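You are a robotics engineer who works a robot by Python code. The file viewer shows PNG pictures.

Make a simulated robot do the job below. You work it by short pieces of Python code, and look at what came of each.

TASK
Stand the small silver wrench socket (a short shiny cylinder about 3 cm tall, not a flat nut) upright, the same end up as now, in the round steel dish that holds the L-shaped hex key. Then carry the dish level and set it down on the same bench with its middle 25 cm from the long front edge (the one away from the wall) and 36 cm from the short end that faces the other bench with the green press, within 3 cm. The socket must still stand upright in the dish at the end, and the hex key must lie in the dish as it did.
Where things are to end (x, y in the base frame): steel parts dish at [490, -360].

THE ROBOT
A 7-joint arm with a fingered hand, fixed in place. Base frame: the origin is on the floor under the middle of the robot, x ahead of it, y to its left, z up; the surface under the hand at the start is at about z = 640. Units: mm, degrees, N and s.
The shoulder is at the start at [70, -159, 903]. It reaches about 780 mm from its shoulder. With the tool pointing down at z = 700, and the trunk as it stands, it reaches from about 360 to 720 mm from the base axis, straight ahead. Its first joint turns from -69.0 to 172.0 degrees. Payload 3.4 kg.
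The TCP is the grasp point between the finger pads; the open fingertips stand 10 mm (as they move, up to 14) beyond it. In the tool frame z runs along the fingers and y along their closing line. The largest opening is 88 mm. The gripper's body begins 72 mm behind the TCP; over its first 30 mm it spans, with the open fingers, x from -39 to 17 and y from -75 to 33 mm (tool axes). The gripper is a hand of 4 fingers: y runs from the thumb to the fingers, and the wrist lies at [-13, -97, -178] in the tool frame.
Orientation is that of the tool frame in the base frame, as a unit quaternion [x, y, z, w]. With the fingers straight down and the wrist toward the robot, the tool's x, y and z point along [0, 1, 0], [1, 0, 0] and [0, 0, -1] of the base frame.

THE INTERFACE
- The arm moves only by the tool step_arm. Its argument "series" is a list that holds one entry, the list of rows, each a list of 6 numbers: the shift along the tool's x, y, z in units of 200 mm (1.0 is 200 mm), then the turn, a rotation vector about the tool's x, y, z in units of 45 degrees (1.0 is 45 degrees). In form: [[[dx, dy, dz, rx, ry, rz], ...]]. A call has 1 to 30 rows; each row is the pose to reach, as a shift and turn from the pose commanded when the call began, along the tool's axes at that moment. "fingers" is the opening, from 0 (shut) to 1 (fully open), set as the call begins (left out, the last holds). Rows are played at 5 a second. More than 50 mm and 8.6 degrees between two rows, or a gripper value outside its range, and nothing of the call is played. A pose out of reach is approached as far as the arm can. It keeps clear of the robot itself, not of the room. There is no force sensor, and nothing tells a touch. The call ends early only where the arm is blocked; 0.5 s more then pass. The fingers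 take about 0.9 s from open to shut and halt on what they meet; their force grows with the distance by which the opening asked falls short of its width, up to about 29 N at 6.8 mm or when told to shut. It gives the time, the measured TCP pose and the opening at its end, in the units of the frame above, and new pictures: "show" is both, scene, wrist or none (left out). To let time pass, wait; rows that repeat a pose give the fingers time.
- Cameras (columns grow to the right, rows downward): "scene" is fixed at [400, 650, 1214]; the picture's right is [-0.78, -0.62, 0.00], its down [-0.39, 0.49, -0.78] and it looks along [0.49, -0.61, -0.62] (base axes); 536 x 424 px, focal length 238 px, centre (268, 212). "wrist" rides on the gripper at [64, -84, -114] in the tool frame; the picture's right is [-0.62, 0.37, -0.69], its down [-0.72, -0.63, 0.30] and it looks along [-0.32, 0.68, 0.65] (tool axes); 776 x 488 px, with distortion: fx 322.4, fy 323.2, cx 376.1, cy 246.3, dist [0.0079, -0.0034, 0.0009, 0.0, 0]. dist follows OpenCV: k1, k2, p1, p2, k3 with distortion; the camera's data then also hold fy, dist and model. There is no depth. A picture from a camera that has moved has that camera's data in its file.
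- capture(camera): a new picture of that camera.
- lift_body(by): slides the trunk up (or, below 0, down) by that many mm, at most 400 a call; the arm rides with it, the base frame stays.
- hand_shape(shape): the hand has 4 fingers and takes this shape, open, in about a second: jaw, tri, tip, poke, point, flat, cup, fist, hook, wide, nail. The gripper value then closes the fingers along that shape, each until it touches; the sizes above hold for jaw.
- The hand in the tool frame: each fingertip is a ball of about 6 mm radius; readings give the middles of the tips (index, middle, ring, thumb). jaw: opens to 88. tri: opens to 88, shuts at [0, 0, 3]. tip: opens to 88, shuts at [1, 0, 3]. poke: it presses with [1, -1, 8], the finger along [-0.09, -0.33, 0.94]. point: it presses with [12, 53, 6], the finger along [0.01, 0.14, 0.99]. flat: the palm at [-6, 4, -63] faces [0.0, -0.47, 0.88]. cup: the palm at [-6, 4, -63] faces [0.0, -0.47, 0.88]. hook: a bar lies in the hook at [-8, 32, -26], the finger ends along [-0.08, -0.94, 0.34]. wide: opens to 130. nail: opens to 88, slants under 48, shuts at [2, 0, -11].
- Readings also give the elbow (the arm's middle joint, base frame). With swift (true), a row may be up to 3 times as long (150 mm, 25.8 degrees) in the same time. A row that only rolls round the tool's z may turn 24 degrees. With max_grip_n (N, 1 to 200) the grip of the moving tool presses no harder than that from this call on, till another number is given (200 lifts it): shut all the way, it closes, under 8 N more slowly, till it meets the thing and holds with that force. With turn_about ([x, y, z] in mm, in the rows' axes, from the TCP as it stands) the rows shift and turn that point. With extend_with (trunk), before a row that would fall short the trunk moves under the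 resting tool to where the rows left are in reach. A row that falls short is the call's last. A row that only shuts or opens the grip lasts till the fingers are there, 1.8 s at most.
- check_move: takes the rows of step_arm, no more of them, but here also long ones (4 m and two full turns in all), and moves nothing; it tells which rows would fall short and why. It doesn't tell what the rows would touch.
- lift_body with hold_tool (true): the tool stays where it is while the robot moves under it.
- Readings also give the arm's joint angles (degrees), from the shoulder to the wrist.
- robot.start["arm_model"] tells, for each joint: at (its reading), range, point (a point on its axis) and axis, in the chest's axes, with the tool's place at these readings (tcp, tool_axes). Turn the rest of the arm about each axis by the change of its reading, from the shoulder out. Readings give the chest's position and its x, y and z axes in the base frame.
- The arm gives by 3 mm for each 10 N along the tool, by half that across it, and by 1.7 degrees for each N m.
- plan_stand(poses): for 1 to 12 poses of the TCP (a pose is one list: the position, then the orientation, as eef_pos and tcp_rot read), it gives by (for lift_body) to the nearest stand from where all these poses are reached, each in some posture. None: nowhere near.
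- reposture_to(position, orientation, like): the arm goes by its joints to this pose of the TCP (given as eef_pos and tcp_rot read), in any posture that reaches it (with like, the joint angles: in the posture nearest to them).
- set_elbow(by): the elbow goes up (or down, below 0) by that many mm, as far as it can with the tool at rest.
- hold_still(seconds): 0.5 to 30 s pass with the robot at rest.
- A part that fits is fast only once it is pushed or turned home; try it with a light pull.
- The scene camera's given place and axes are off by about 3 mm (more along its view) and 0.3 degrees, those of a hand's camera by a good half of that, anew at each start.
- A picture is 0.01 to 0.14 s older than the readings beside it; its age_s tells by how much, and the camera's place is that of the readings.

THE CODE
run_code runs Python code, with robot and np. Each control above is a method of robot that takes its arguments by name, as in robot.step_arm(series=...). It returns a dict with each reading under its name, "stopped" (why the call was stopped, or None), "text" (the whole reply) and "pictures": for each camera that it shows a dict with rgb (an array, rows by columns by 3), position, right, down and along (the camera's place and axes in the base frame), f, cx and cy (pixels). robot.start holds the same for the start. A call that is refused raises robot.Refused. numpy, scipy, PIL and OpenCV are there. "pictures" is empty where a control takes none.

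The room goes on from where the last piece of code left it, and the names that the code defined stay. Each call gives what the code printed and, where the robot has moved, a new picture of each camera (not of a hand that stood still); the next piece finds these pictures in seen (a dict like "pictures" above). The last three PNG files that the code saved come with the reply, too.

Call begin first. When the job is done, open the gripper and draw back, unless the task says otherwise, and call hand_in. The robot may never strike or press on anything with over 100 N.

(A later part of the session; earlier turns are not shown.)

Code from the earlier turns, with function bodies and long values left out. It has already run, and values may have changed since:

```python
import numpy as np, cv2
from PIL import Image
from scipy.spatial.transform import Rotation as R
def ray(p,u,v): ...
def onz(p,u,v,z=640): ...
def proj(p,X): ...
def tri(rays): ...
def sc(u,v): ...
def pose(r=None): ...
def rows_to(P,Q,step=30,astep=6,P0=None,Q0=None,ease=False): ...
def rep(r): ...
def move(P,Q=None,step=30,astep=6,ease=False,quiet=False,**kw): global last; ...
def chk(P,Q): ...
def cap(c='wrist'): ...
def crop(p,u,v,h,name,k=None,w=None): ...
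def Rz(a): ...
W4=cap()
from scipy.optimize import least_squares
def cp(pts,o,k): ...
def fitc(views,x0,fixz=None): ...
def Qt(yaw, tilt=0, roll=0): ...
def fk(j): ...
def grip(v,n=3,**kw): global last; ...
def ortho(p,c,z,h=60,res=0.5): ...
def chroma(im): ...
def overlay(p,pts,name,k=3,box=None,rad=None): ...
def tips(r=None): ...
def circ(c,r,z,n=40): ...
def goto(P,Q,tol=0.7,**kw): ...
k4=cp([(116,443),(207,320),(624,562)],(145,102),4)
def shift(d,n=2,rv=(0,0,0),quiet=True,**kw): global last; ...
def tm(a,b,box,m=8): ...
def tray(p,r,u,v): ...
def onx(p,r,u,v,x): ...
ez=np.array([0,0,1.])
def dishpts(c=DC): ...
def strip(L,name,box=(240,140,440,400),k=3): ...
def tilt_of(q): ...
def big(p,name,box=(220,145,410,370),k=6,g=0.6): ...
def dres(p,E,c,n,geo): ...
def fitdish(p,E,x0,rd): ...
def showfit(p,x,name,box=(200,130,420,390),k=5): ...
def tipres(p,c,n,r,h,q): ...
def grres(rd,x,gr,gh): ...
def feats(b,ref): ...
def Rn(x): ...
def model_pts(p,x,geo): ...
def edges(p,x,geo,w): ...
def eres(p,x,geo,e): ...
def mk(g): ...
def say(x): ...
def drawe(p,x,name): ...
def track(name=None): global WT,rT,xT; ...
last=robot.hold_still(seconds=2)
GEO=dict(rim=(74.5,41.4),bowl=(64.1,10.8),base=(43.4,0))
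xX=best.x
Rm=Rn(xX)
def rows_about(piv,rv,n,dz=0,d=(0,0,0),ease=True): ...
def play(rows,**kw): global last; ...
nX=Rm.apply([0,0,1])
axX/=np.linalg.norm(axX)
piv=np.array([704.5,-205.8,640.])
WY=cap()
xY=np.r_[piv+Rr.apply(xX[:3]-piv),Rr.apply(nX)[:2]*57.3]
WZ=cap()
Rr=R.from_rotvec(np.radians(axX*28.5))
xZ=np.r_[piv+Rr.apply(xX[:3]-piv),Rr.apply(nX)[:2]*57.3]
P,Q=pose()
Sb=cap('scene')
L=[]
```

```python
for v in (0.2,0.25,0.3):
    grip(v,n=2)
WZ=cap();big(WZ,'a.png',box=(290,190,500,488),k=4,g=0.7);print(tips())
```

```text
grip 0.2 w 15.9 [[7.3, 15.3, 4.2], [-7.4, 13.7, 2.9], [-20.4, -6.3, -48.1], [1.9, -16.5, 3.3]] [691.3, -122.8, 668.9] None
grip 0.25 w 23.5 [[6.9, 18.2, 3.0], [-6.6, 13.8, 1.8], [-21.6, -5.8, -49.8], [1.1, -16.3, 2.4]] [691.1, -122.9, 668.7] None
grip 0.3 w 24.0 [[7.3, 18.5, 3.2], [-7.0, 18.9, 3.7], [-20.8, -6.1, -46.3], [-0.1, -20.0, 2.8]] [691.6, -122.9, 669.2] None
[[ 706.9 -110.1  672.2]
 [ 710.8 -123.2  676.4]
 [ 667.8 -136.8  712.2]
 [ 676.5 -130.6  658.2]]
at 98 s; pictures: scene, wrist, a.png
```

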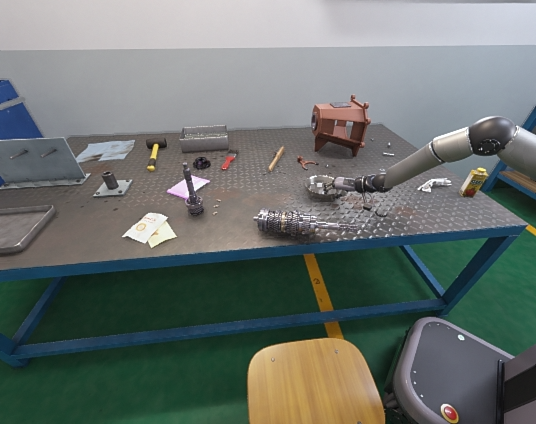

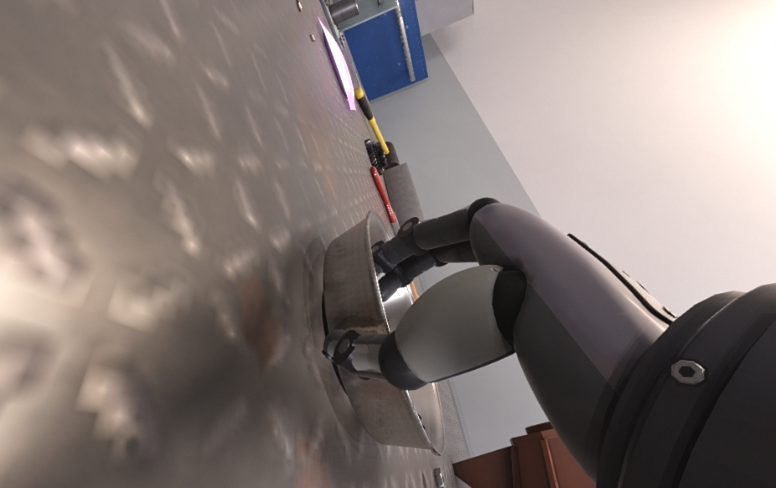

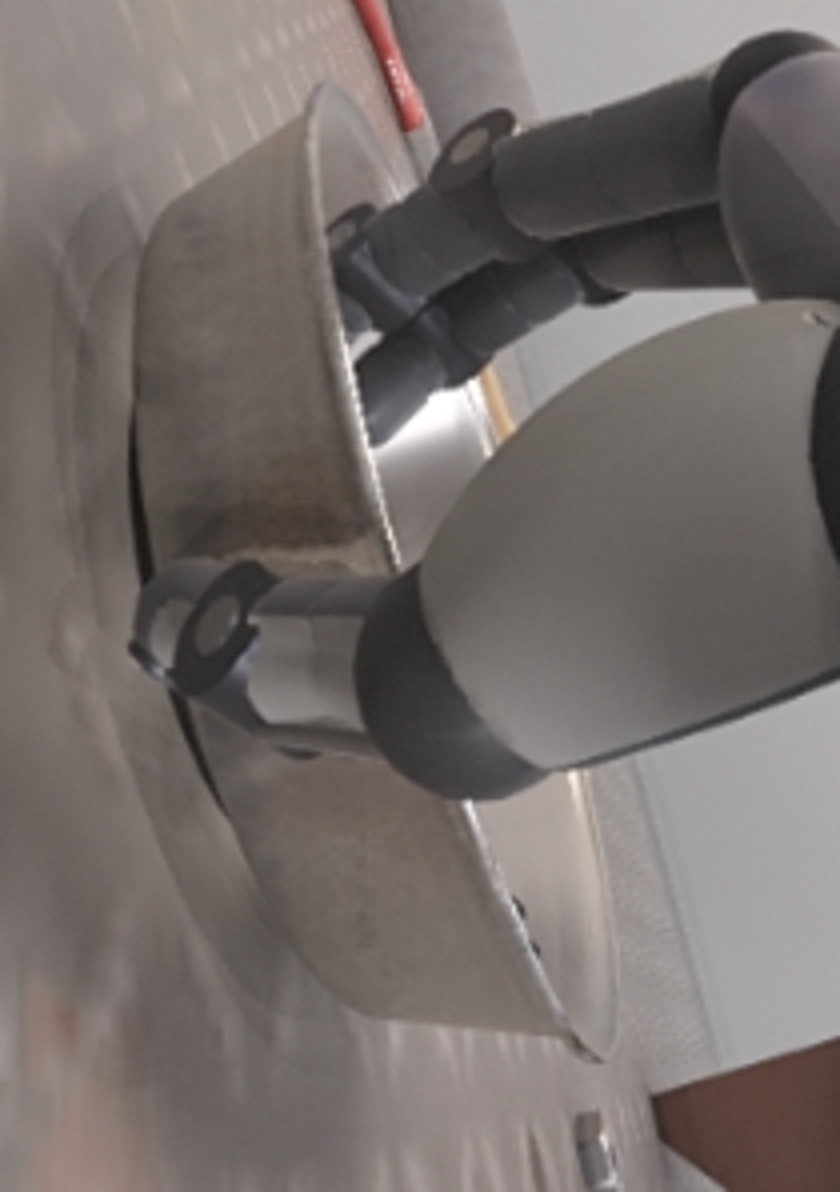

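```python
oZ=(290,190)
EZ=dict(rim=cp([(325,80),(312,140),(328,260),(365,440),(400,570),(470,810),(510,910),(560,1020),(597,1062),(618,990),(605,880),(580,775),(490,430),(390,180),(355,110)],oZ,4),
 bowl=cp([(150,235),(133,320),(135,410),(155,570),(232,825),(270,915),(320,990)],oZ,4),
 base=cp([(127,470),(135,560),(180,725),(215,800)],oZ,4))
r=least_squares(lambda x:dres(WZ,EZ,x[:3],x[3:]/57.3,GEO),[745,-158,641,0,0],loss='soft_l1');xZ=r.x;print(xZ,r.cost)
for t in tips():
    l=t-xZ[:3];print(t,'R',np.hypot(*l[:2]).round(1),'az',np.degrees(np.arctan2(l[1],l[0])).round(),'h',l[2].round(1))
o=tips()[3]-xZ[:3];o[2]=0;o/=np.linalg.norm(o)
shift(o*1.5,n=2)
shift(o*12+ez*33,n=9,quiet=False)
shift(o*0+ez*35,n=4,quiet=False)
move([700,-205,765],Qt(10,0),step=20,astep=5)
W20=cap();crop(W20,*proj(W20,xZ[:3]+[0,0,20]),120,'a.png',k=5)
```

```text
[ 745.7 -161.5  640.5    0.2   -0.2] 4.287228868517353
[ 706.9 -110.1  672.2] R 64.4 az 127.0 h 31.7
[ 710.8 -123.2  676.4] R 51.8 az 132.0 h 35.9
[ 667.8 -136.8  712.2] R 81.8 az 162.0 h 71.7
[ 676.5 -130.6  658.2] R 75.8 az 156.0 h 17.7
t 101.3 pos [677.9, -119.0, 703.1] rot [0.561, 0.78, 0.087, 0.264] w 23.8 stopped None 
  j [124.1, -10.4, -6.2, 88.9, -9.2, 31.0, -2.4] elbow [313.7, -109.2, 1034.3] chest 902.7
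t 102.6 pos [677.4, -117.8, 737.6] rot [0.561, 0.78, 0.087, 0.264] w 23.8 stopped None 
  j [129.7, -9.8, -5.0, 90.9, -11.0, 27.6, -1.6] elbow [303.5, -112.0, 1053.5] chest 902.7
t 104.6 pos [702.3, -208.5, 765.5] rot [0.643, 0.766, 0.001, 0.001] w 23.8 stopped None 
  j [117.6, 18.8, 22.2, 48.8, -23.0, -36.7, -10.6] elbow [321.1, -240.8, 1004.4] chest 903.1
a.png origin 142 127 scale 5
at 105 s; pictures: scene, wrist, a.png
```

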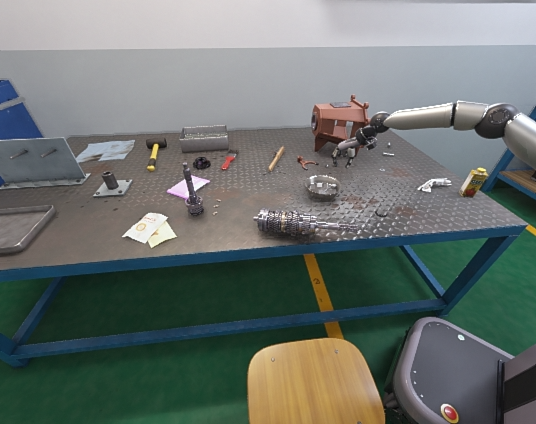

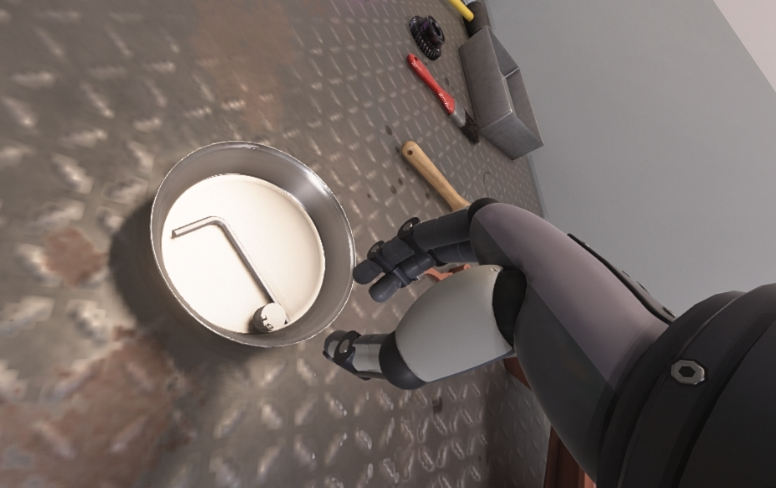

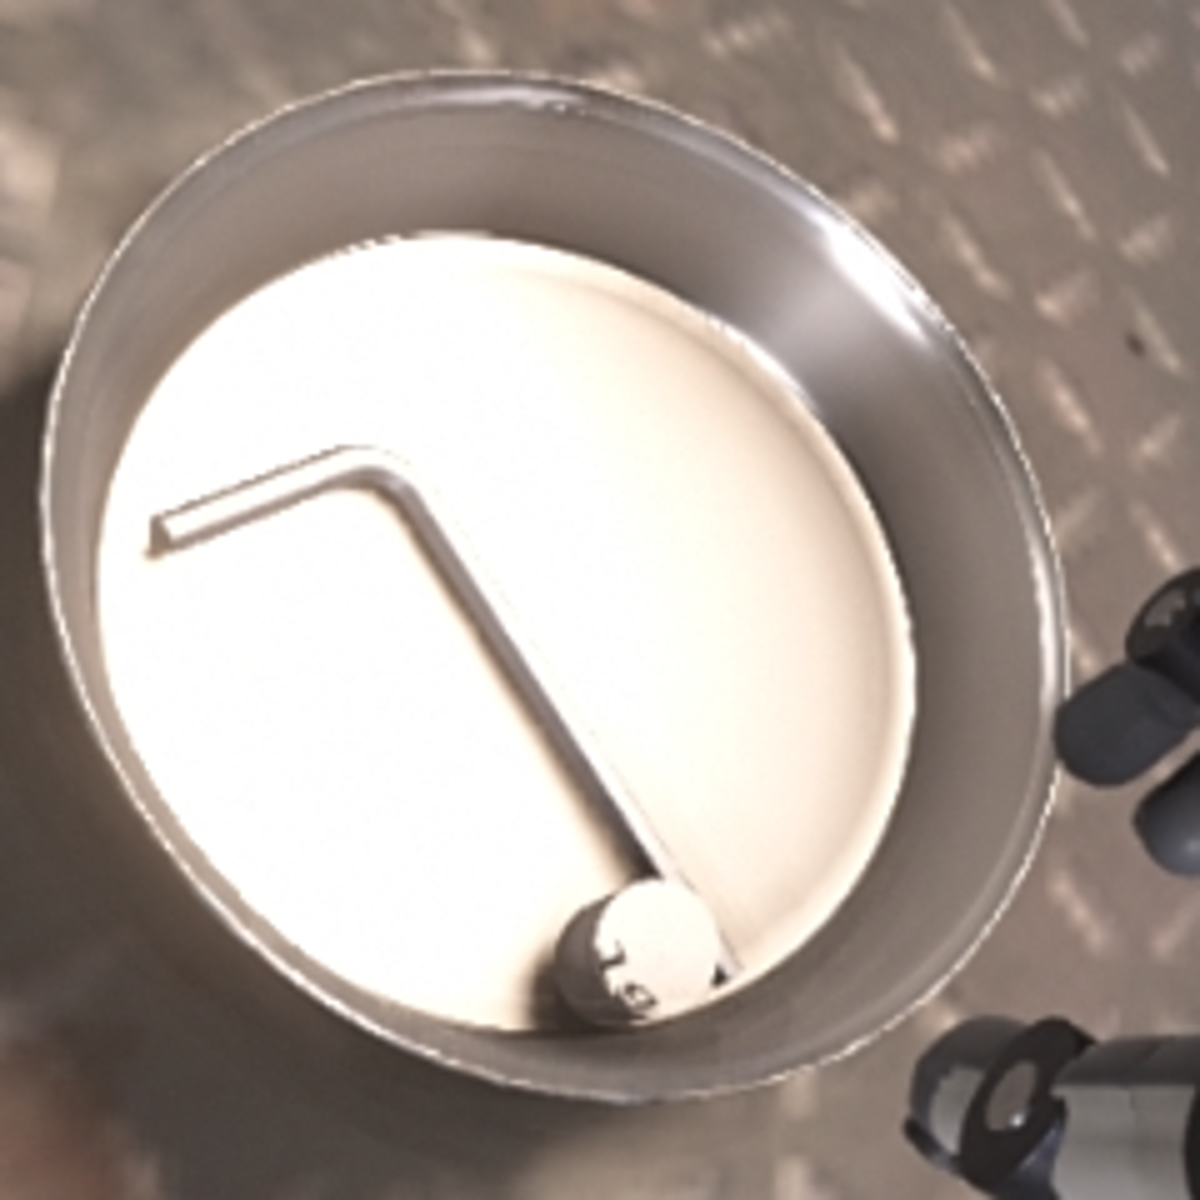

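```python
o=(142,127)
rim20=cp([(470,68),(300,102),(150,205),(65,360),(40,500),(70,690),(160,860),(300,990),(480,1082),(640,1103),(800,1070),(950,965),(1050,790),(1066,640),(1015,440),(900,265),(750,140),(600,82)],o,5)
d=fitc([(W20,rim20)],[745,-160,75,682],fixz=682.5);print(d);DC=np.r_[d[0][:2],0]
k20=[onz(W20,*a,659) for a in cp([(168,530),(385,463),(735,972)],o,5)];so=onz(W20,*cp([(657,950)],o,5)[0],668)
def pol(X,c): l=np.array(X)[:2]-c[:2];return np.array([np.hypot(*l),np.degrees(np.arctan2(l[1],l[0]))])
print('key now',k20,[pol(k,DC) for k in k20],'long arm dir',pol(k20[2],k20[1]))
C00=np.array([747.5,-129,0])
k0=[onz(W4,*a,659) for a in k4];c4=np.array([749.1,-129.8,0])
print('key was',k0,[pol(k,c4) for k in k0],'long arm dir',pol(k0[2],k0[1]))
print('socket',so,pol(so,DC),'was',pol([735.6,-158.6],C00))
A=ortho(W4,c4,658,90,0.25);B=ortho(W20,DC,658,90,0.25);Image.fromarray(np.hstack([A,B])).save('a.png')
```

```text
(array([ 745.7, -160.3,   74.4]), np.float64(0.6805741674776973))
key now [array([ 703.3, -123.6,  659. ]), array([ 732.7, -128.7,  659. ]), array([ 727. , -217.2,  659. ])] [array([ 56.1, 139. ]), array([ 34.3, 112.4]), array([  59.9, -108.2])] long arm dir [ 88.8 -93.6]
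key was [array([ 692.2, -117.2,  659. ]), array([716.2, -99.9, 659. ]), array([ 772.4, -169.7,  659. ])] [array([ 58.3, 167.5]), array([ 44.5, 137.7]), array([ 46.2, -59.7])] long arm dir [ 89.6 -51.2]
socket [ 715.1 -204.7  668. ] [  53.9 -124.6] was [  31.9 -111.9]
at 105 s; pictures: a.png
```

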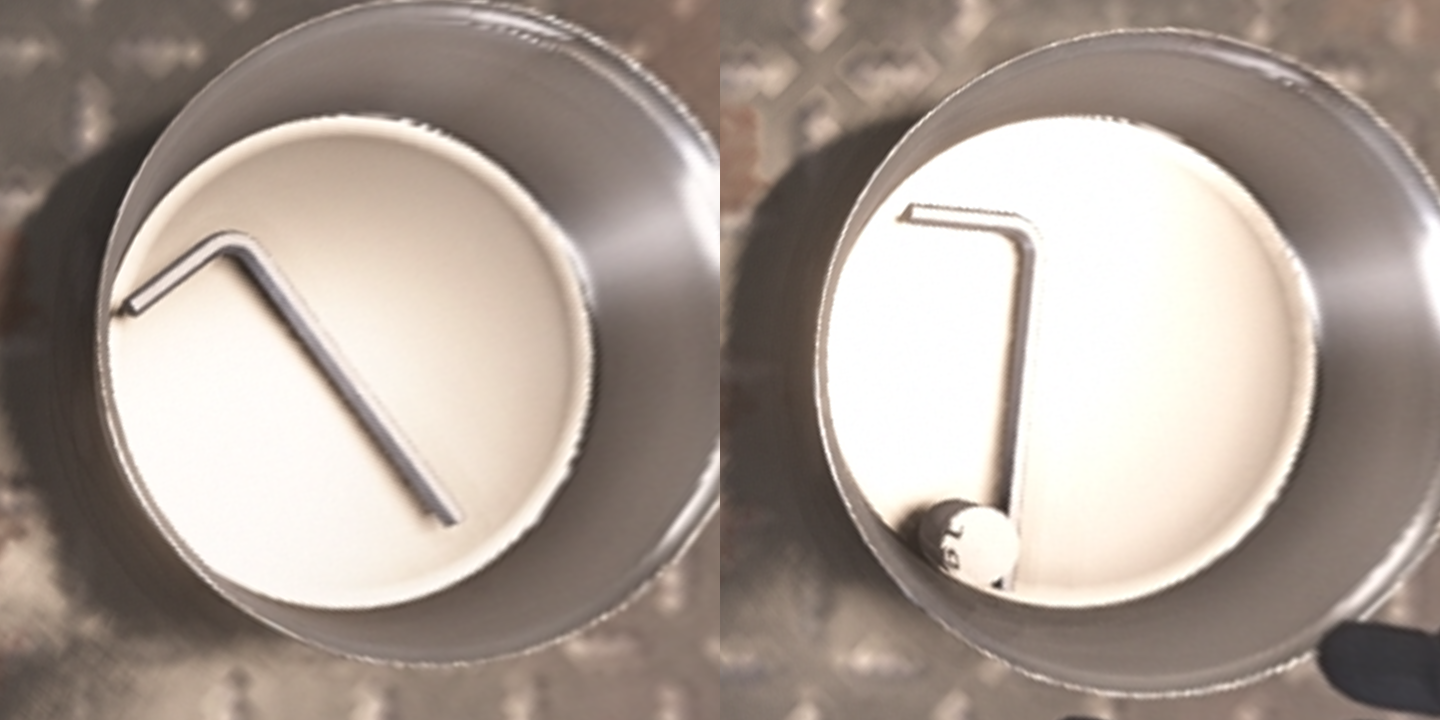

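```python
move([640,-200,790],Qt(0,8),step=20,astep=5)
last=robot.hand_shape(shape='wide');print(last['fingertips'],last['gripper_width'])
W21=cap();J={}
for v in (1.0,0.9,0.8,0.7,0.6):
    grip(v,n=3,max_grip_n=200);J[v]=(cap(),last)
    if v==0.8: Sb=cap('scene');crop(Sb,*proj(Sb,pose()[0]+[-30,0,40]),30,'b.png',k=14,w=45)
Image.fromarray(np.hstack([J[1.0][0]['rgb'],J[0.8][0]['rgb']])).save('a.png')
```

```text
t 106.0 pos [637.0, -196.0, 789.0] rot [0.705, 0.706, 0.048, 0.045] w 23.8 stopped None 
  j [141.7, 11.7, 2.9, 87.5, -23.7, -10.3, 12.2] elbow [259.4, -214.2, 1100.3] chest 903.1
[[5.6, 68.7, -13.2], [-8.8, 66.8, -8.0], [-22.6, 67.0, -11.7], [-0.5, -68.9, -11.5]] 127.5
grip 1.0 w 129.4 [[5.5, 70.4, -11.5], [-9.3, 71.3, -10.9], [-23.6, 71.4, -14.1], [-0.2, -71.0, -13.3]] [636.9, -196.0, 789.2] None
grip 0.9 w 115.7 [[5.8, 64.3, -5.8], [-8.7, 63.6, -6.4], [-22.8, 65.4, -8.9], [0.7, -62.3, -5.9]] [636.9, -196.0, 789.2] None
grip 0.8 w 103.4 [[4.9, 57.6, -1.8], [-8.8, 58.4, -2.5], [-22.7, 58.9, -3.6], [0.4, -58.7, -2.1]] [636.9, -196.0, 789.2] None
b.png origin 324 129 scale 14
grip 0.7 w 90.2 [[5.7, 51.0, 1.3], [-9.1, 50.4, 3.4], [-23.2, 51.4, -1.1], [0.0, -52.2, 1.1]] [636.9, -196.0, 789.2] None
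grip 0.6 w 78.8 [[4.8, 40.4, 4.7], [-9.6, 45.9, 2.8], [-23.2, 44.3, 0.7], [-0.3, -45.3, 2.5]] [636.9, -196.0, 789.2] None
at 113 s; pictures: scene, wrist, b.png, a.png
```

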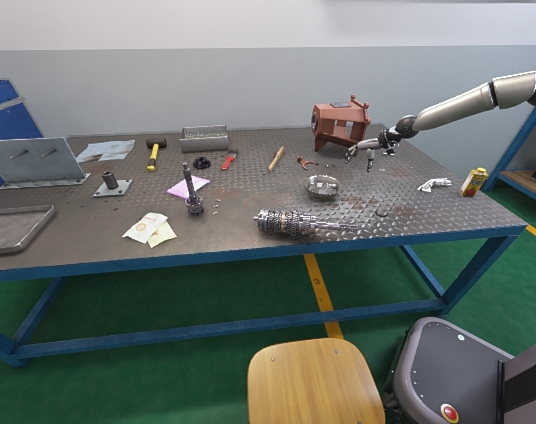

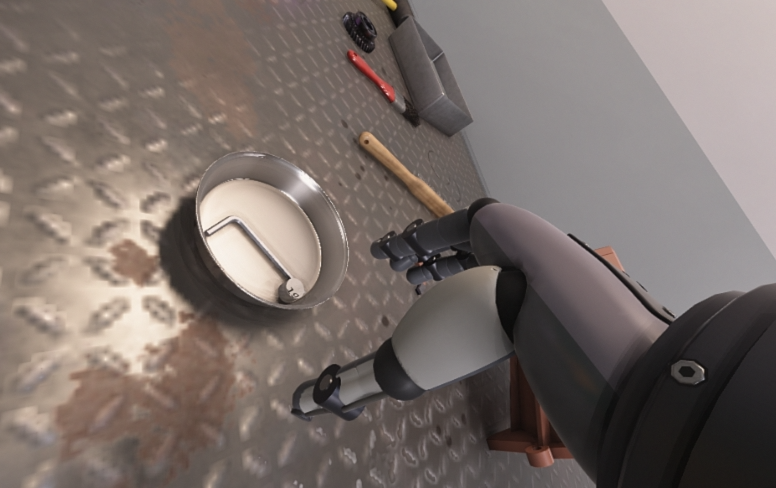

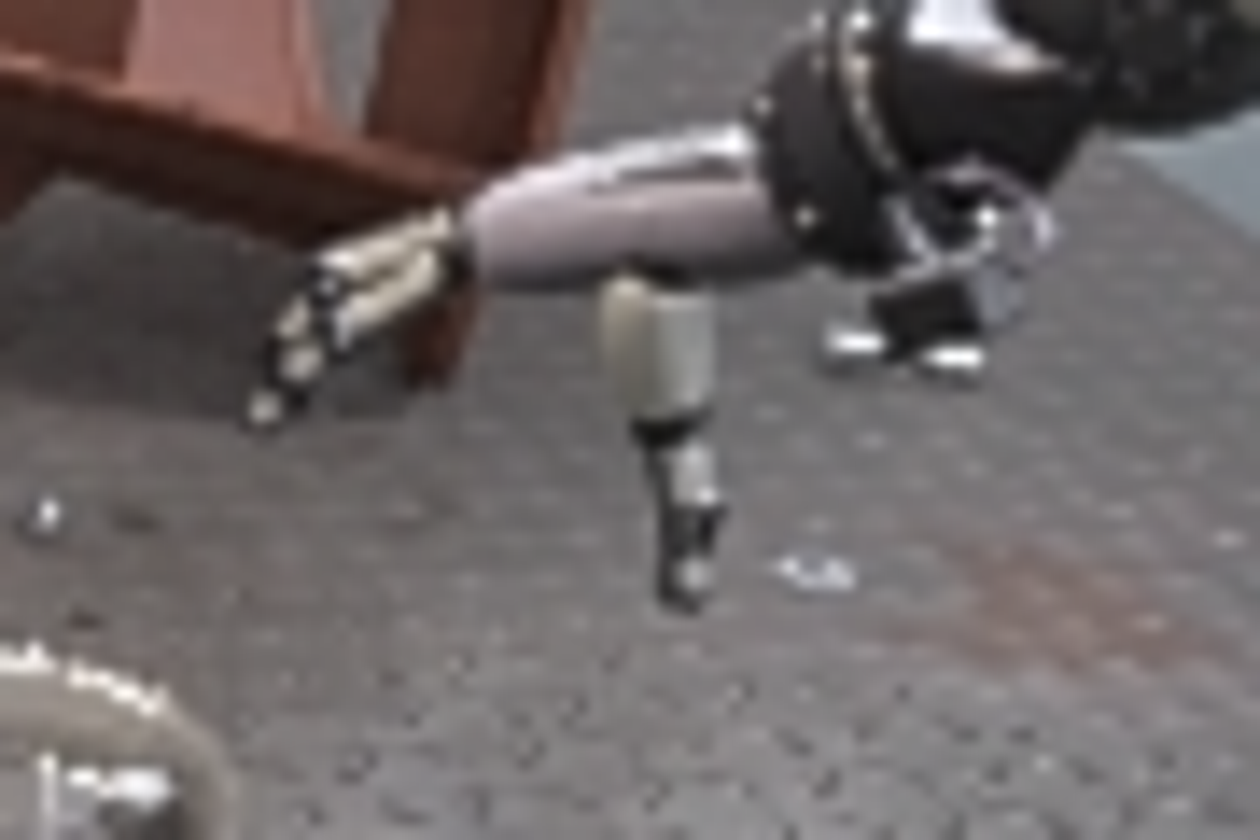

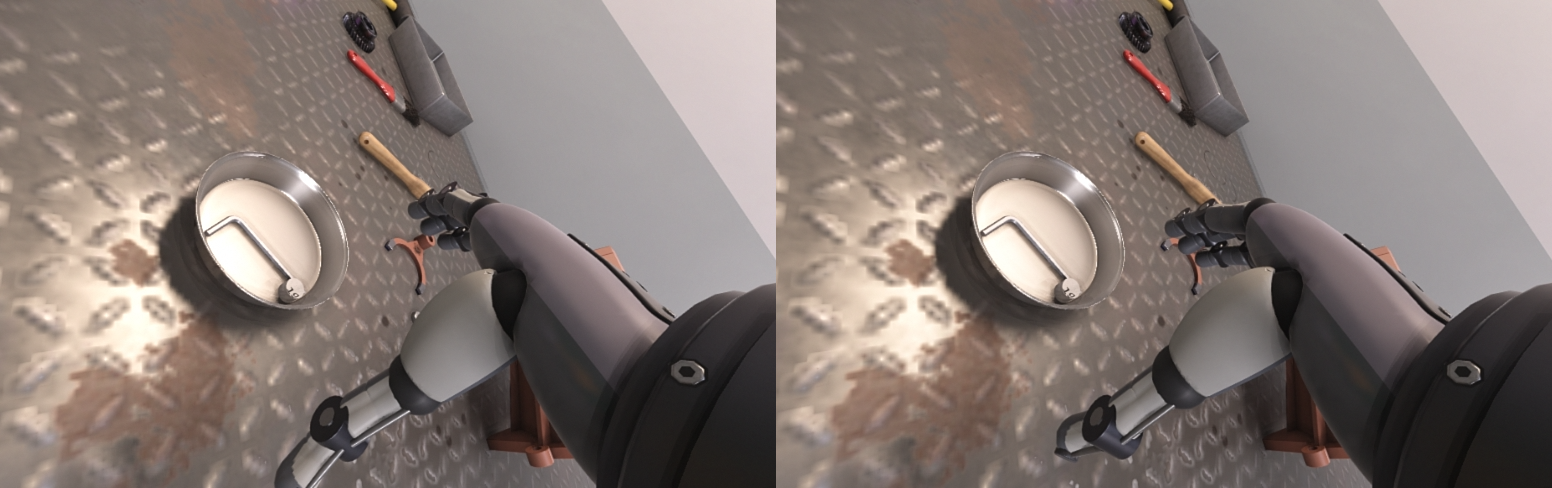

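```python
grip(0.72,n=2)
last=robot.lift_body(by=-60,hold_tool=True);rep(last)
Y0=-6;TL=3
def tcp_for(c,yaw,z): 
    Q=Qt(yaw,TL);P=np.r_[c[:2],0]+Q.apply([4.5,0,0]);P[2]=z;return P,Q
PA,QA=tcp_for(DC,Y0,661.5);print(PA)
chk(PA+[-12,0,55],QA);chk(PA,QA)
move(PA+[-12,0,55],QA,step=20,astep=5)
GOAL=np.array([490,-360,0.])
def seg(t,z): return tcp_for(DC+(GOAL-DC)*t,Y0+43*t,z)
for t,z in ((0.33,712),(0.66,690),(1.0,680)):
    P,Q=seg(t,z);move(P,Q,step=15,astep=4,ease=True);print('   err',pose()[0]-P,np.degrees((pose()[1]*Q.inv()).as_rotvec()))
```

```text
grip 0.72 w 91.6 [[5.1, 48.9, 2.3], [-8.6, 53.5, 2.6], [-22.8, 52.8, -0.9], [-0.8, -52.4, 0.3]] [636.9, -196.0, 789.2] None
t 115.9 pos [637.0, -196.3, 789.5] rot [0.705, 0.706, 0.048, 0.045] w 92.1 stopped None 
  j [147.1, 13.0, 5.0, 83.8, -22.4, -20.0, 9.7] elbow [244.6, -219.2, 1054.1] chest 843.0
[ 746.2 -155.9  661.5]
every row is in reach
fingertips at the last pose, as now bent (base frame): [[786.0, -156.0, 718.0], [787.0, -170.0, 719.0], [785.0, -184.0, 722.0], [683.0, -149.0, 715.0]]
every row is in reach
fingertips at the last pose, as now bent (base frame): [[798.0, -156.0, 664.0], [799.0, -170.0, 664.0], [798.0, -184.0, 667.0], [695.0, -150.0, 660.0]]
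t 117.9 pos [735.4, -156.1, 717.7] rot [0.745, 0.666, 0.018, 0.022] w 92.2 stopped None 
  j [114.2, 2.1, 7.1, 38.1, -17.5, -36.8, 14.9] elbow [336.8, -166.9, 930.7] chest 842.9
t 120.5 pos [660.1, -220.9, 712.4] rot [0.654, 0.756, 0.02, 0.016] w 92.2 stopped None 
  j [131.3, 22.3, 13.0, 71.8, -22.4, -23.3, -7.2] elbow [285.5, -260.8, 993.6] chest 842.9
   err [-0.6  0.9  0.4] [0.1 0.1 0.1]
t 123.3 pos [576.9, -288.3, 690.8] rot [0.557, 0.83, 0.023, 0.015] w 92.2 stopped None 
  j [141.8, 47.3, 14.0, 88.4, -32.8, -25.4, -28.0] elbow [211.4, -361.7, 979.1] chest 842.5
   err [ 1.7 -0.3  0.8] [ 0.1 -0.1 -0.1]
t 126.1 pos [486.1, -356.3, 680.3] rot [0.446, 0.895, 0.023, 0.013] w 92.2 stopped None 
  j [164.1, 70.5, 1.4, 93.9, -41.2, -43.0, -49.6] elbow [122.9, -422.2, 926.9] chest 842.4
   err [-1.2  0.1  0.3] [-0.1 -0.1  0. ]
at 126 s; pictures: scene, wrist
```

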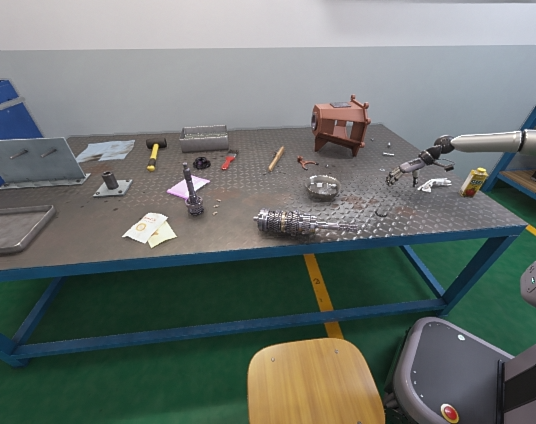

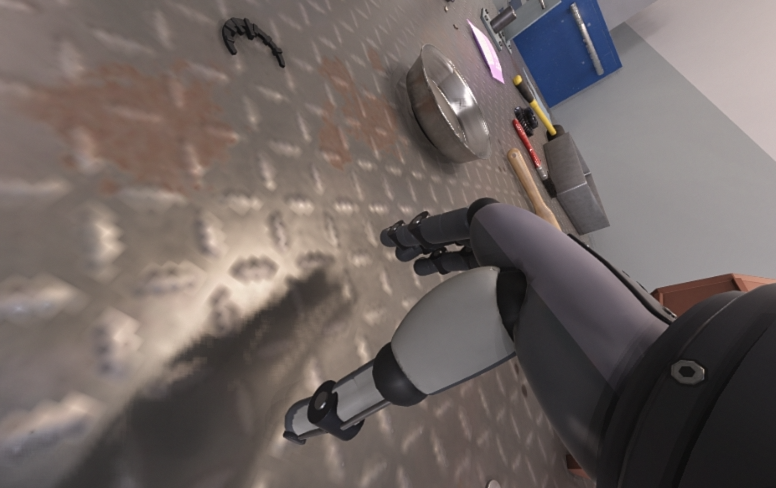

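```python
for t,z in ((0.66,700),(0.33,722)):
    P,Q=seg(t,z);move(P,Q,step=25,astep=5,ease=True)
move(PA+[-4,0,50],QA,step=20,astep=5,ease=True)
W22=cap();print(tips())
overlay(W22,circ(DC,74.5,682.5,60)+circ(DC,62.5,653.5,40),'a.png',k=3,box=(80,120,440,488))
```

```text
t 128.1 pos [575.7, -288.1, 698.7] rot [0.555, 0.832, 0.021, 0.013] w 92.2 stopped None 
  j [142.7, 46.7, 13.8, 87.8, -31.6, -27.0, -28.7] elbow [209.2, -358.1, 981.2] chest 842.4
t 130.1 pos [659.2, -222.9, 723.5] rot [0.653, 0.757, 0.018, 0.015] w 92.2 stopped None 
  j [132.6, 22.7, 13.5, 71.6, -23.2, -25.3, -6.8] elbow [278.3, -261.2, 999.2] chest 841.4
t 132.4 pos [744.0, -154.5, 709.8] rot [0.744, 0.668, 0.018, 0.019] w 92.2 stopped None 
  j [109.4, 2.0, 8.3, 30.2, -17.3, -40.0, 13.3] elbow [343.7, -165.9, 908.4] chest 841.4
[[ 795.3 -155.7  711.1]
 [ 796.3 -168.8  710. ]
 [ 793.9 -182.8  713.4]
 [ 691.9 -149.7  706.8]]
at 132 s; pictures: scene, wrist, a.png
```

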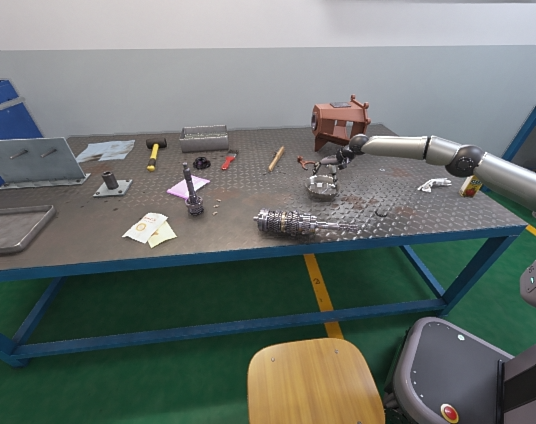

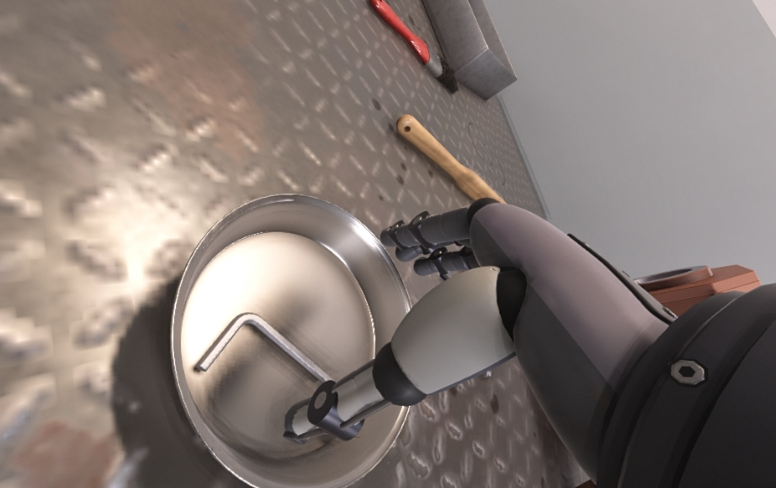

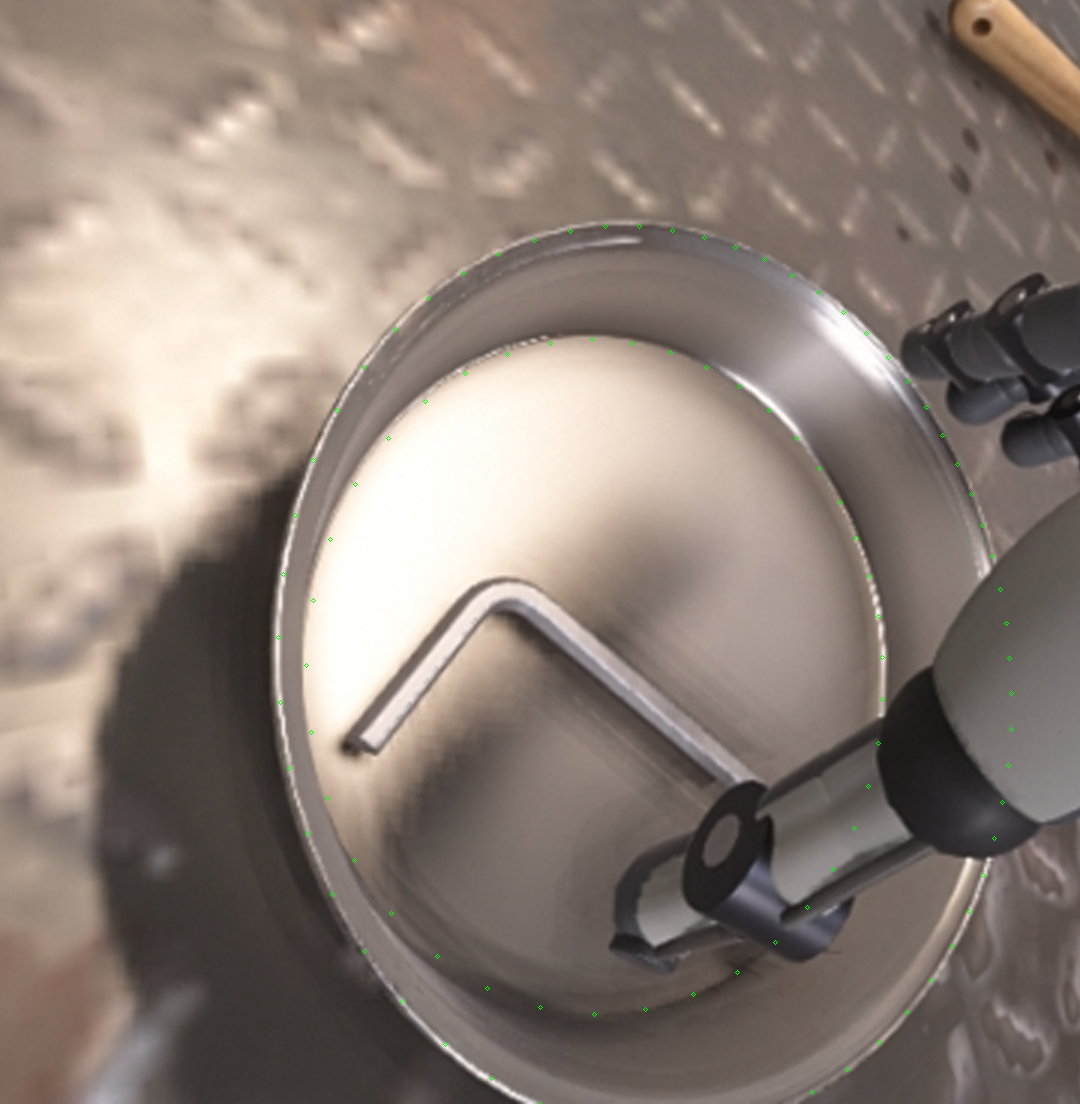

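```python
move([745.5,-156,683],QA,step=7,ease=True)
move([745.7,-156,666],QA,step=5,ease=True);print(tips())
grip(0.77,n=2);print(tips())
W23=cap()
for t in tips(): print(pol(t,DC),round(t[2]-641,1))
overlay(W23,circ(DC,74.5,682.5,60)+circ(DC,62.5,653.5,40),'a.png',k=3,box=(120,120,480,488))
```

```text
t 134.3 pos [746.1, -156.5, 683.8] rot [0.743, 0.668, 0.018, 0.021] w 92.2 stopped None 
  j [106.4, 1.9, 7.9, 29.6, -17.3, -37.6, 13.6] elbow [345.6, -163.7, 894.4] chest 841.4
t 135.7 pos [747.3, -156.6, 665.8] rot [0.744, 0.668, 0.018, 0.02] w 92.2 stopped None 
  j [104.1, 1.8, 7.7, 28.6, -17.3, -36.3, 13.8] elbow [345.4, -162.7, 885.3] chest 841.4
[[ 798.6 -157.8  667.2]
 [ 799.6 -170.9  666.1]
 [ 797.2 -184.9  669.5]
 [ 695.2 -151.8  662.7]]
grip 0.77 w 97.0 [[5.2, 51.2, 1.3], [-8.0, 56.6, -0.4], [-23.2, 55.4, -2.9], [0.0, -56.1, -1.6]] [747.0, -156.2, 666.1] None
[[ 798.5 -156.5  667.6]
 [ 802.3 -170.2  669.5]
 [ 799.4 -185.2  672. ]
 [ 691.2 -150.2  664.7]]
[52.9  4.1] 26.6
[57.5 -9.9] 28.5
[ 59.1 -24.8] 31.0
[ 55.4 169.4] 23.7
at 137 s; pictures: scene, wrist, a.png
```

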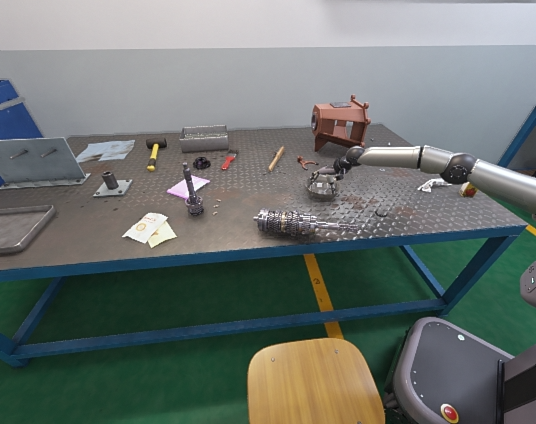

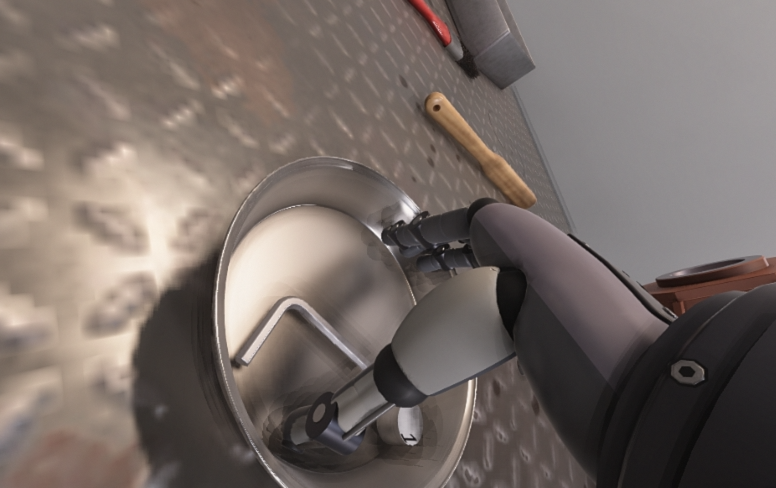

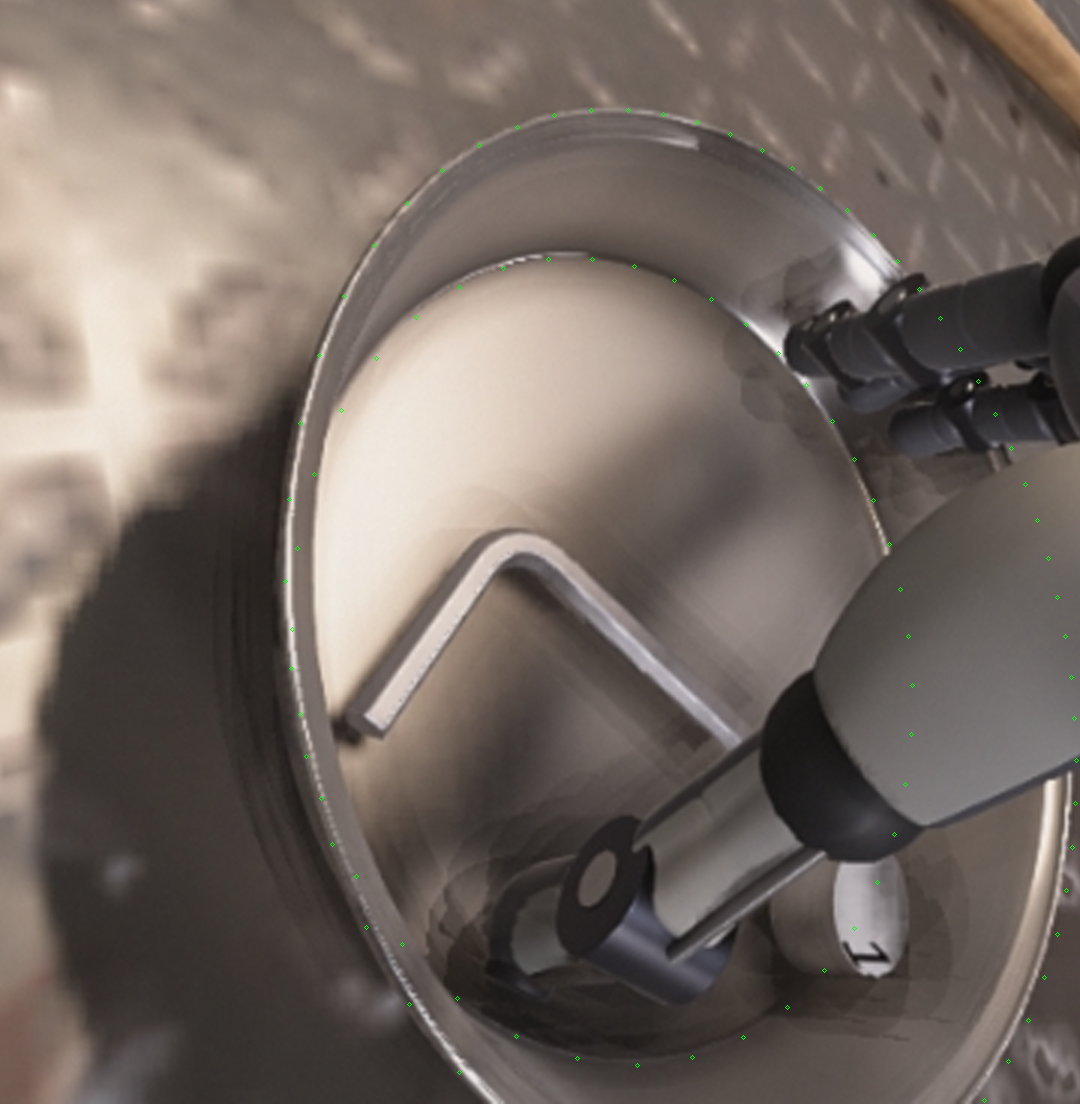

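```python
shift([-1.5,0,-3.5],n=3)
W24=cap();r24=last
def mp2(p,x,geo):
    Rm=Rn(x);P,Q=pose(p['r']);yv=Q.apply([0,1,0]);a0=np.arctan2(yv[1],yv[0]);Xs=[];Ts=[]
    for (r_,h),as_ in ((geo[0],np.r_[np.linspace(28,168,36),np.linspace(240,262,6)]),(geo[1],np.linspace(22,95,14))):
        a=a0+np.radians(as_);Xs.append(np.stack([r_*np.cos(a),r_*np.sin(a),0*a+h],1));Ts.append(np.stack([-np.sin(a),np.cos(a),0*a],1))
    X=np.vstack(Xs);T=np.vstack(Ts)
    uv=proj(p,x[:3]+Rm.apply(X));t=proj(p,x[:3]+Rm.apply(X+0.5*T))-uv;t/=np.linalg.norm(t,axis=1)[:,None]
    return uv,np.stack([-t[:,1],t[:,0]],1)
model_pts=mp2
G3=((75,41.3),(62.5,12.5))
def fit2(p,x,ws=(4,3,2,2)):
    for w in ws:
        e=edges(p,x,G3,w);r=least_squares(lambda v:eres(p,v,G3,e),x,loss='cauchy',f_scale=0.7);x=r.x
    return x,float(np.median(abs(r.fun)))
W24['r']=last;x24,e=fit2(W24,np.r_[DC[:2],641,0,0]);print(x24,e)
P24,Q24=pose();n24=Q24.inv().apply(Rn(x24).apply([0,0,1]));bias=Q24.inv()*Rn(x24).inv()*Q24
xT=x24.copy();rT=last
def draw2(p,x,name):
    k=3;im=cv2.resize(p['rgb'],None,fx=k,fy=k,interpolation=cv2.INTER_CUBIC).copy()
    for (u,v) in mp2(p,x,G3)[0]: cv2.circle(im,(int((u+.5)*k),int((v+.5)*k)),2,(0,255,0),-1)
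    Image.fromarray(im[120*k:488*k,160*k:520*k]).save(name)
def track(name=None):
    global xT,rT,WT
    p=cap();p['r']=last;WT=p
    P1,Q1=pose(rT);P2,Q2=pose();dQ=Q2*Q1.inv()
    c=P2+dQ.apply(xT[:3]-P1);n=dQ.apply(Rn(xT).apply([0,0,1]))
    x,e=min((fit2(p,np.r_[c+[0,0,dz],n[:2]*57.3],(7,4,2,2)) for dz in (0,-3,3)),key=lambda a:a[1])
    xT=x;rT=last
    nt=(Q2*bias*Q2.inv()).apply(Rn(x).apply([0,0,1]))
    print('  dish',x[:3],'up',round(x[2]-x24[2],1),'tilt xy',nt[:2]*57.3,'in tool',Q2.inv().apply(x[:3]-P2),'res',round(e,2),'t',last['time'])
    if name: draw2(p,x,name)
    return x,e
draw2(W24,x24,'a.png')
for v in (0.81,0.85,0.89):
    grip(v,n=2);track('b.png')
```

```text
[ 747.3 -161.9  639.7    0.    -0. ] 0.30949738845917685
grip 0.81 w 105.1 [[4.9, 54.2, 0.5], [-8.6, 58.1, -1.1], [-23.6, 56.8, -3.2], [-1.0, -57.8, -2.5]] [743.6, -156.3, 664.5] None
  dish [ 744.6 -163.8  639.6] up -0.0 tilt xy [-0.2  0.3] in tool [-7.3  0.4 24.9] res 0.24 t 139.9
grip 0.85 w 104.6 [[4.7, 57.4, -3.1], [-8.7, 58.5, -2.5], [-22.9, 59.7, -6.1], [0.2, -54.7, -1.9]] [744.1, -154.8, 661.4] None
  dish [ 745.7 -164.5  640.5] up 0.8 tilt xy [-1.  -0.6] in tool [-9.4  1.5 21. ] res 0.38 t 142.1
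grip 0.89 w 95.9 [[4.6, 47.8, -0.2], [-9.6, 54.7, -3.4], [-23.4, 64.0, -8.0], [0.8, -42.2, 1.9]] [743.4, -155.0, 664.1] None
  dish [ 746.2 -167.8  639.9] up 0.2 tilt xy [0.2 0.1] in tool [-12.4   2.8  24.5] res 0.23 t 143.8
at 144 s; pictures: scene, wrist, a.png, b.png
```

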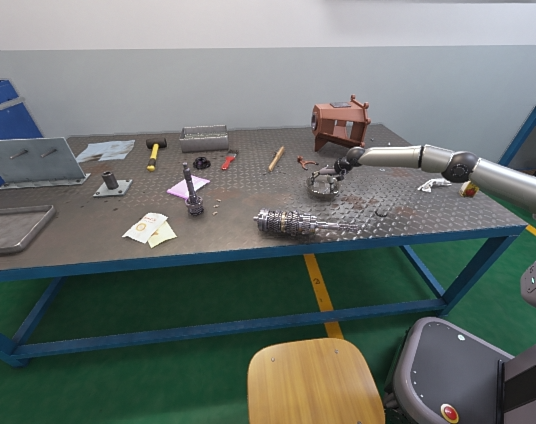

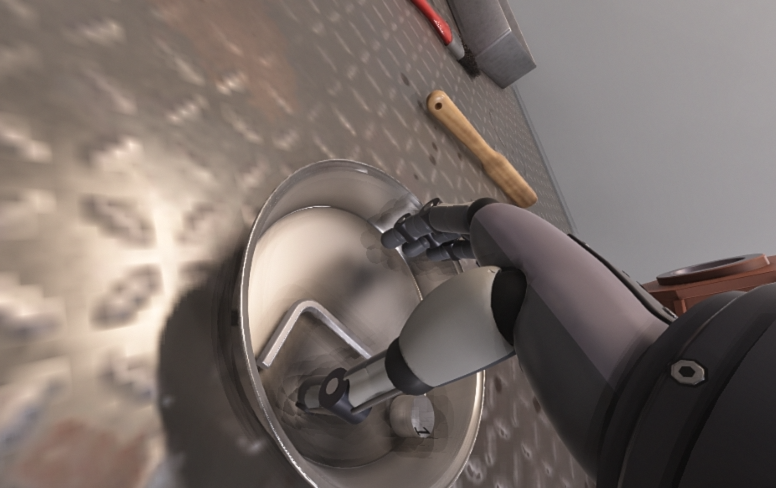

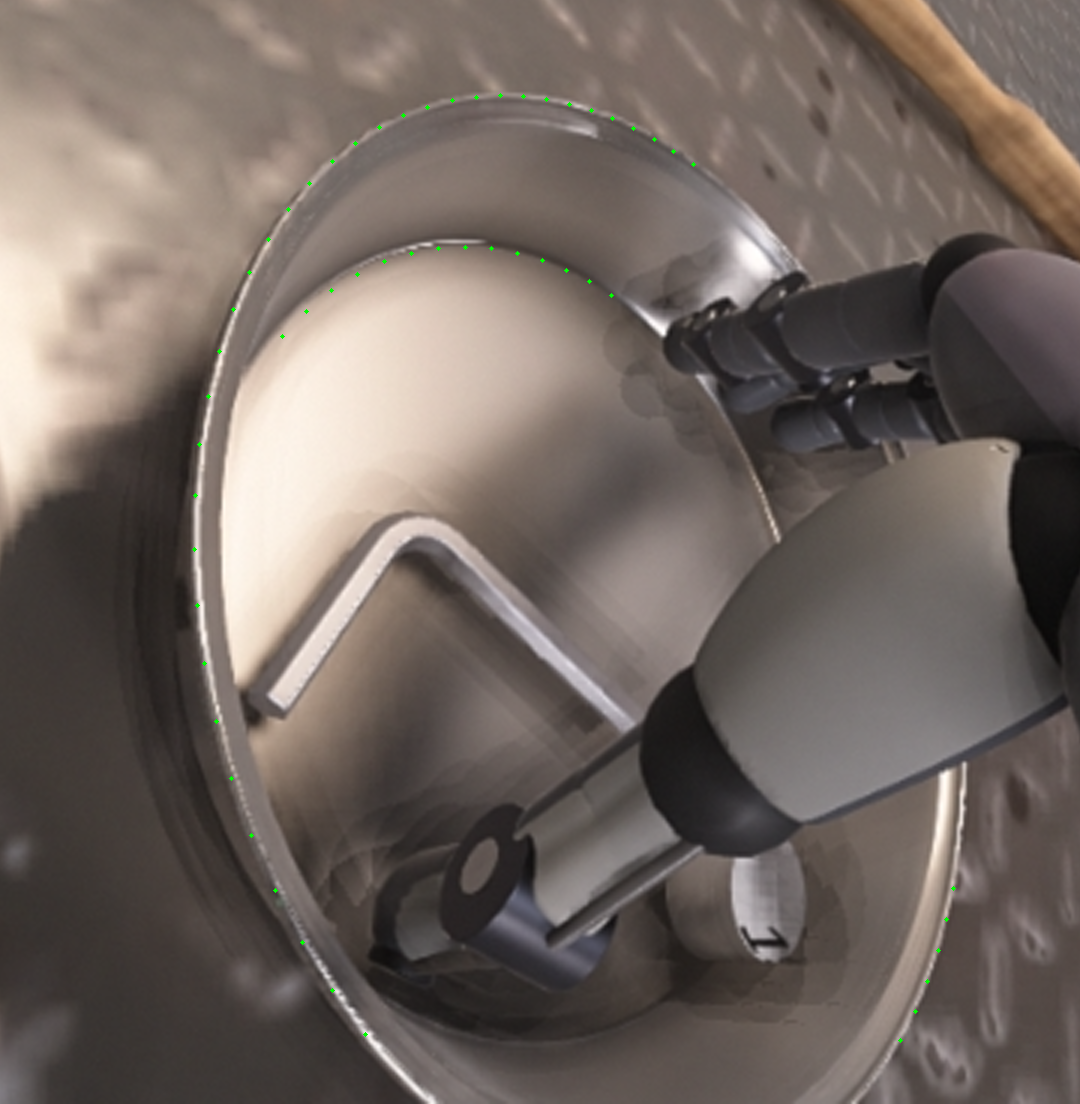

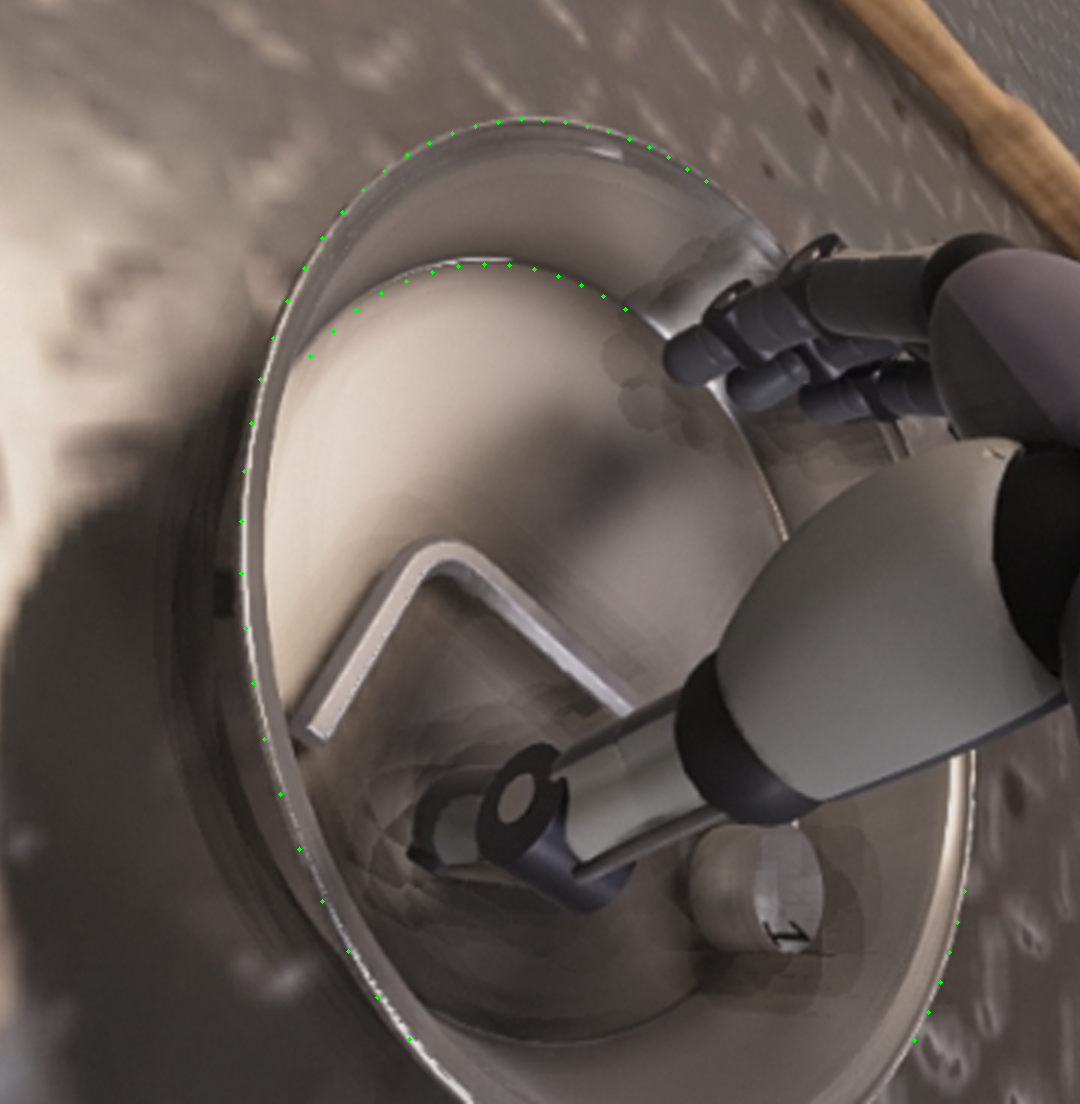

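```python
for i in range(3):
    last=robot.hold_still(seconds=0.5);print(last['time'],last['gripper_width'],last['fingertips'])
track('a.png')
```

```text
144.3 108.3 [[5.4, 59.0, -3.6], [-9.2, 61.9, -4.4], [-21.8, 61.9, -8.4], [0.2, -53.4, -1.7]]
144.8 112.6 [[5.2, 61.7, -5.2], [-9.2, 61.9, -4.4], [-21.8, 61.9, -8.4], [0.2, -53.4, -1.7]]
145.3 113.0 [[5.2, 61.7, -5.2], [-9.2, 61.9, -4.4], [-21.8, 61.9, -8.4], [0.2, -53.4, -1.7]]
  dish [ 748.1 -169.1  640. ] up 0.3 tilt xy [-0.1  0.3] in tool [-11.9   3.4  22.5] res 0.23 t 145.3
at 145 s; pictures: scene, wrist, a.png
```

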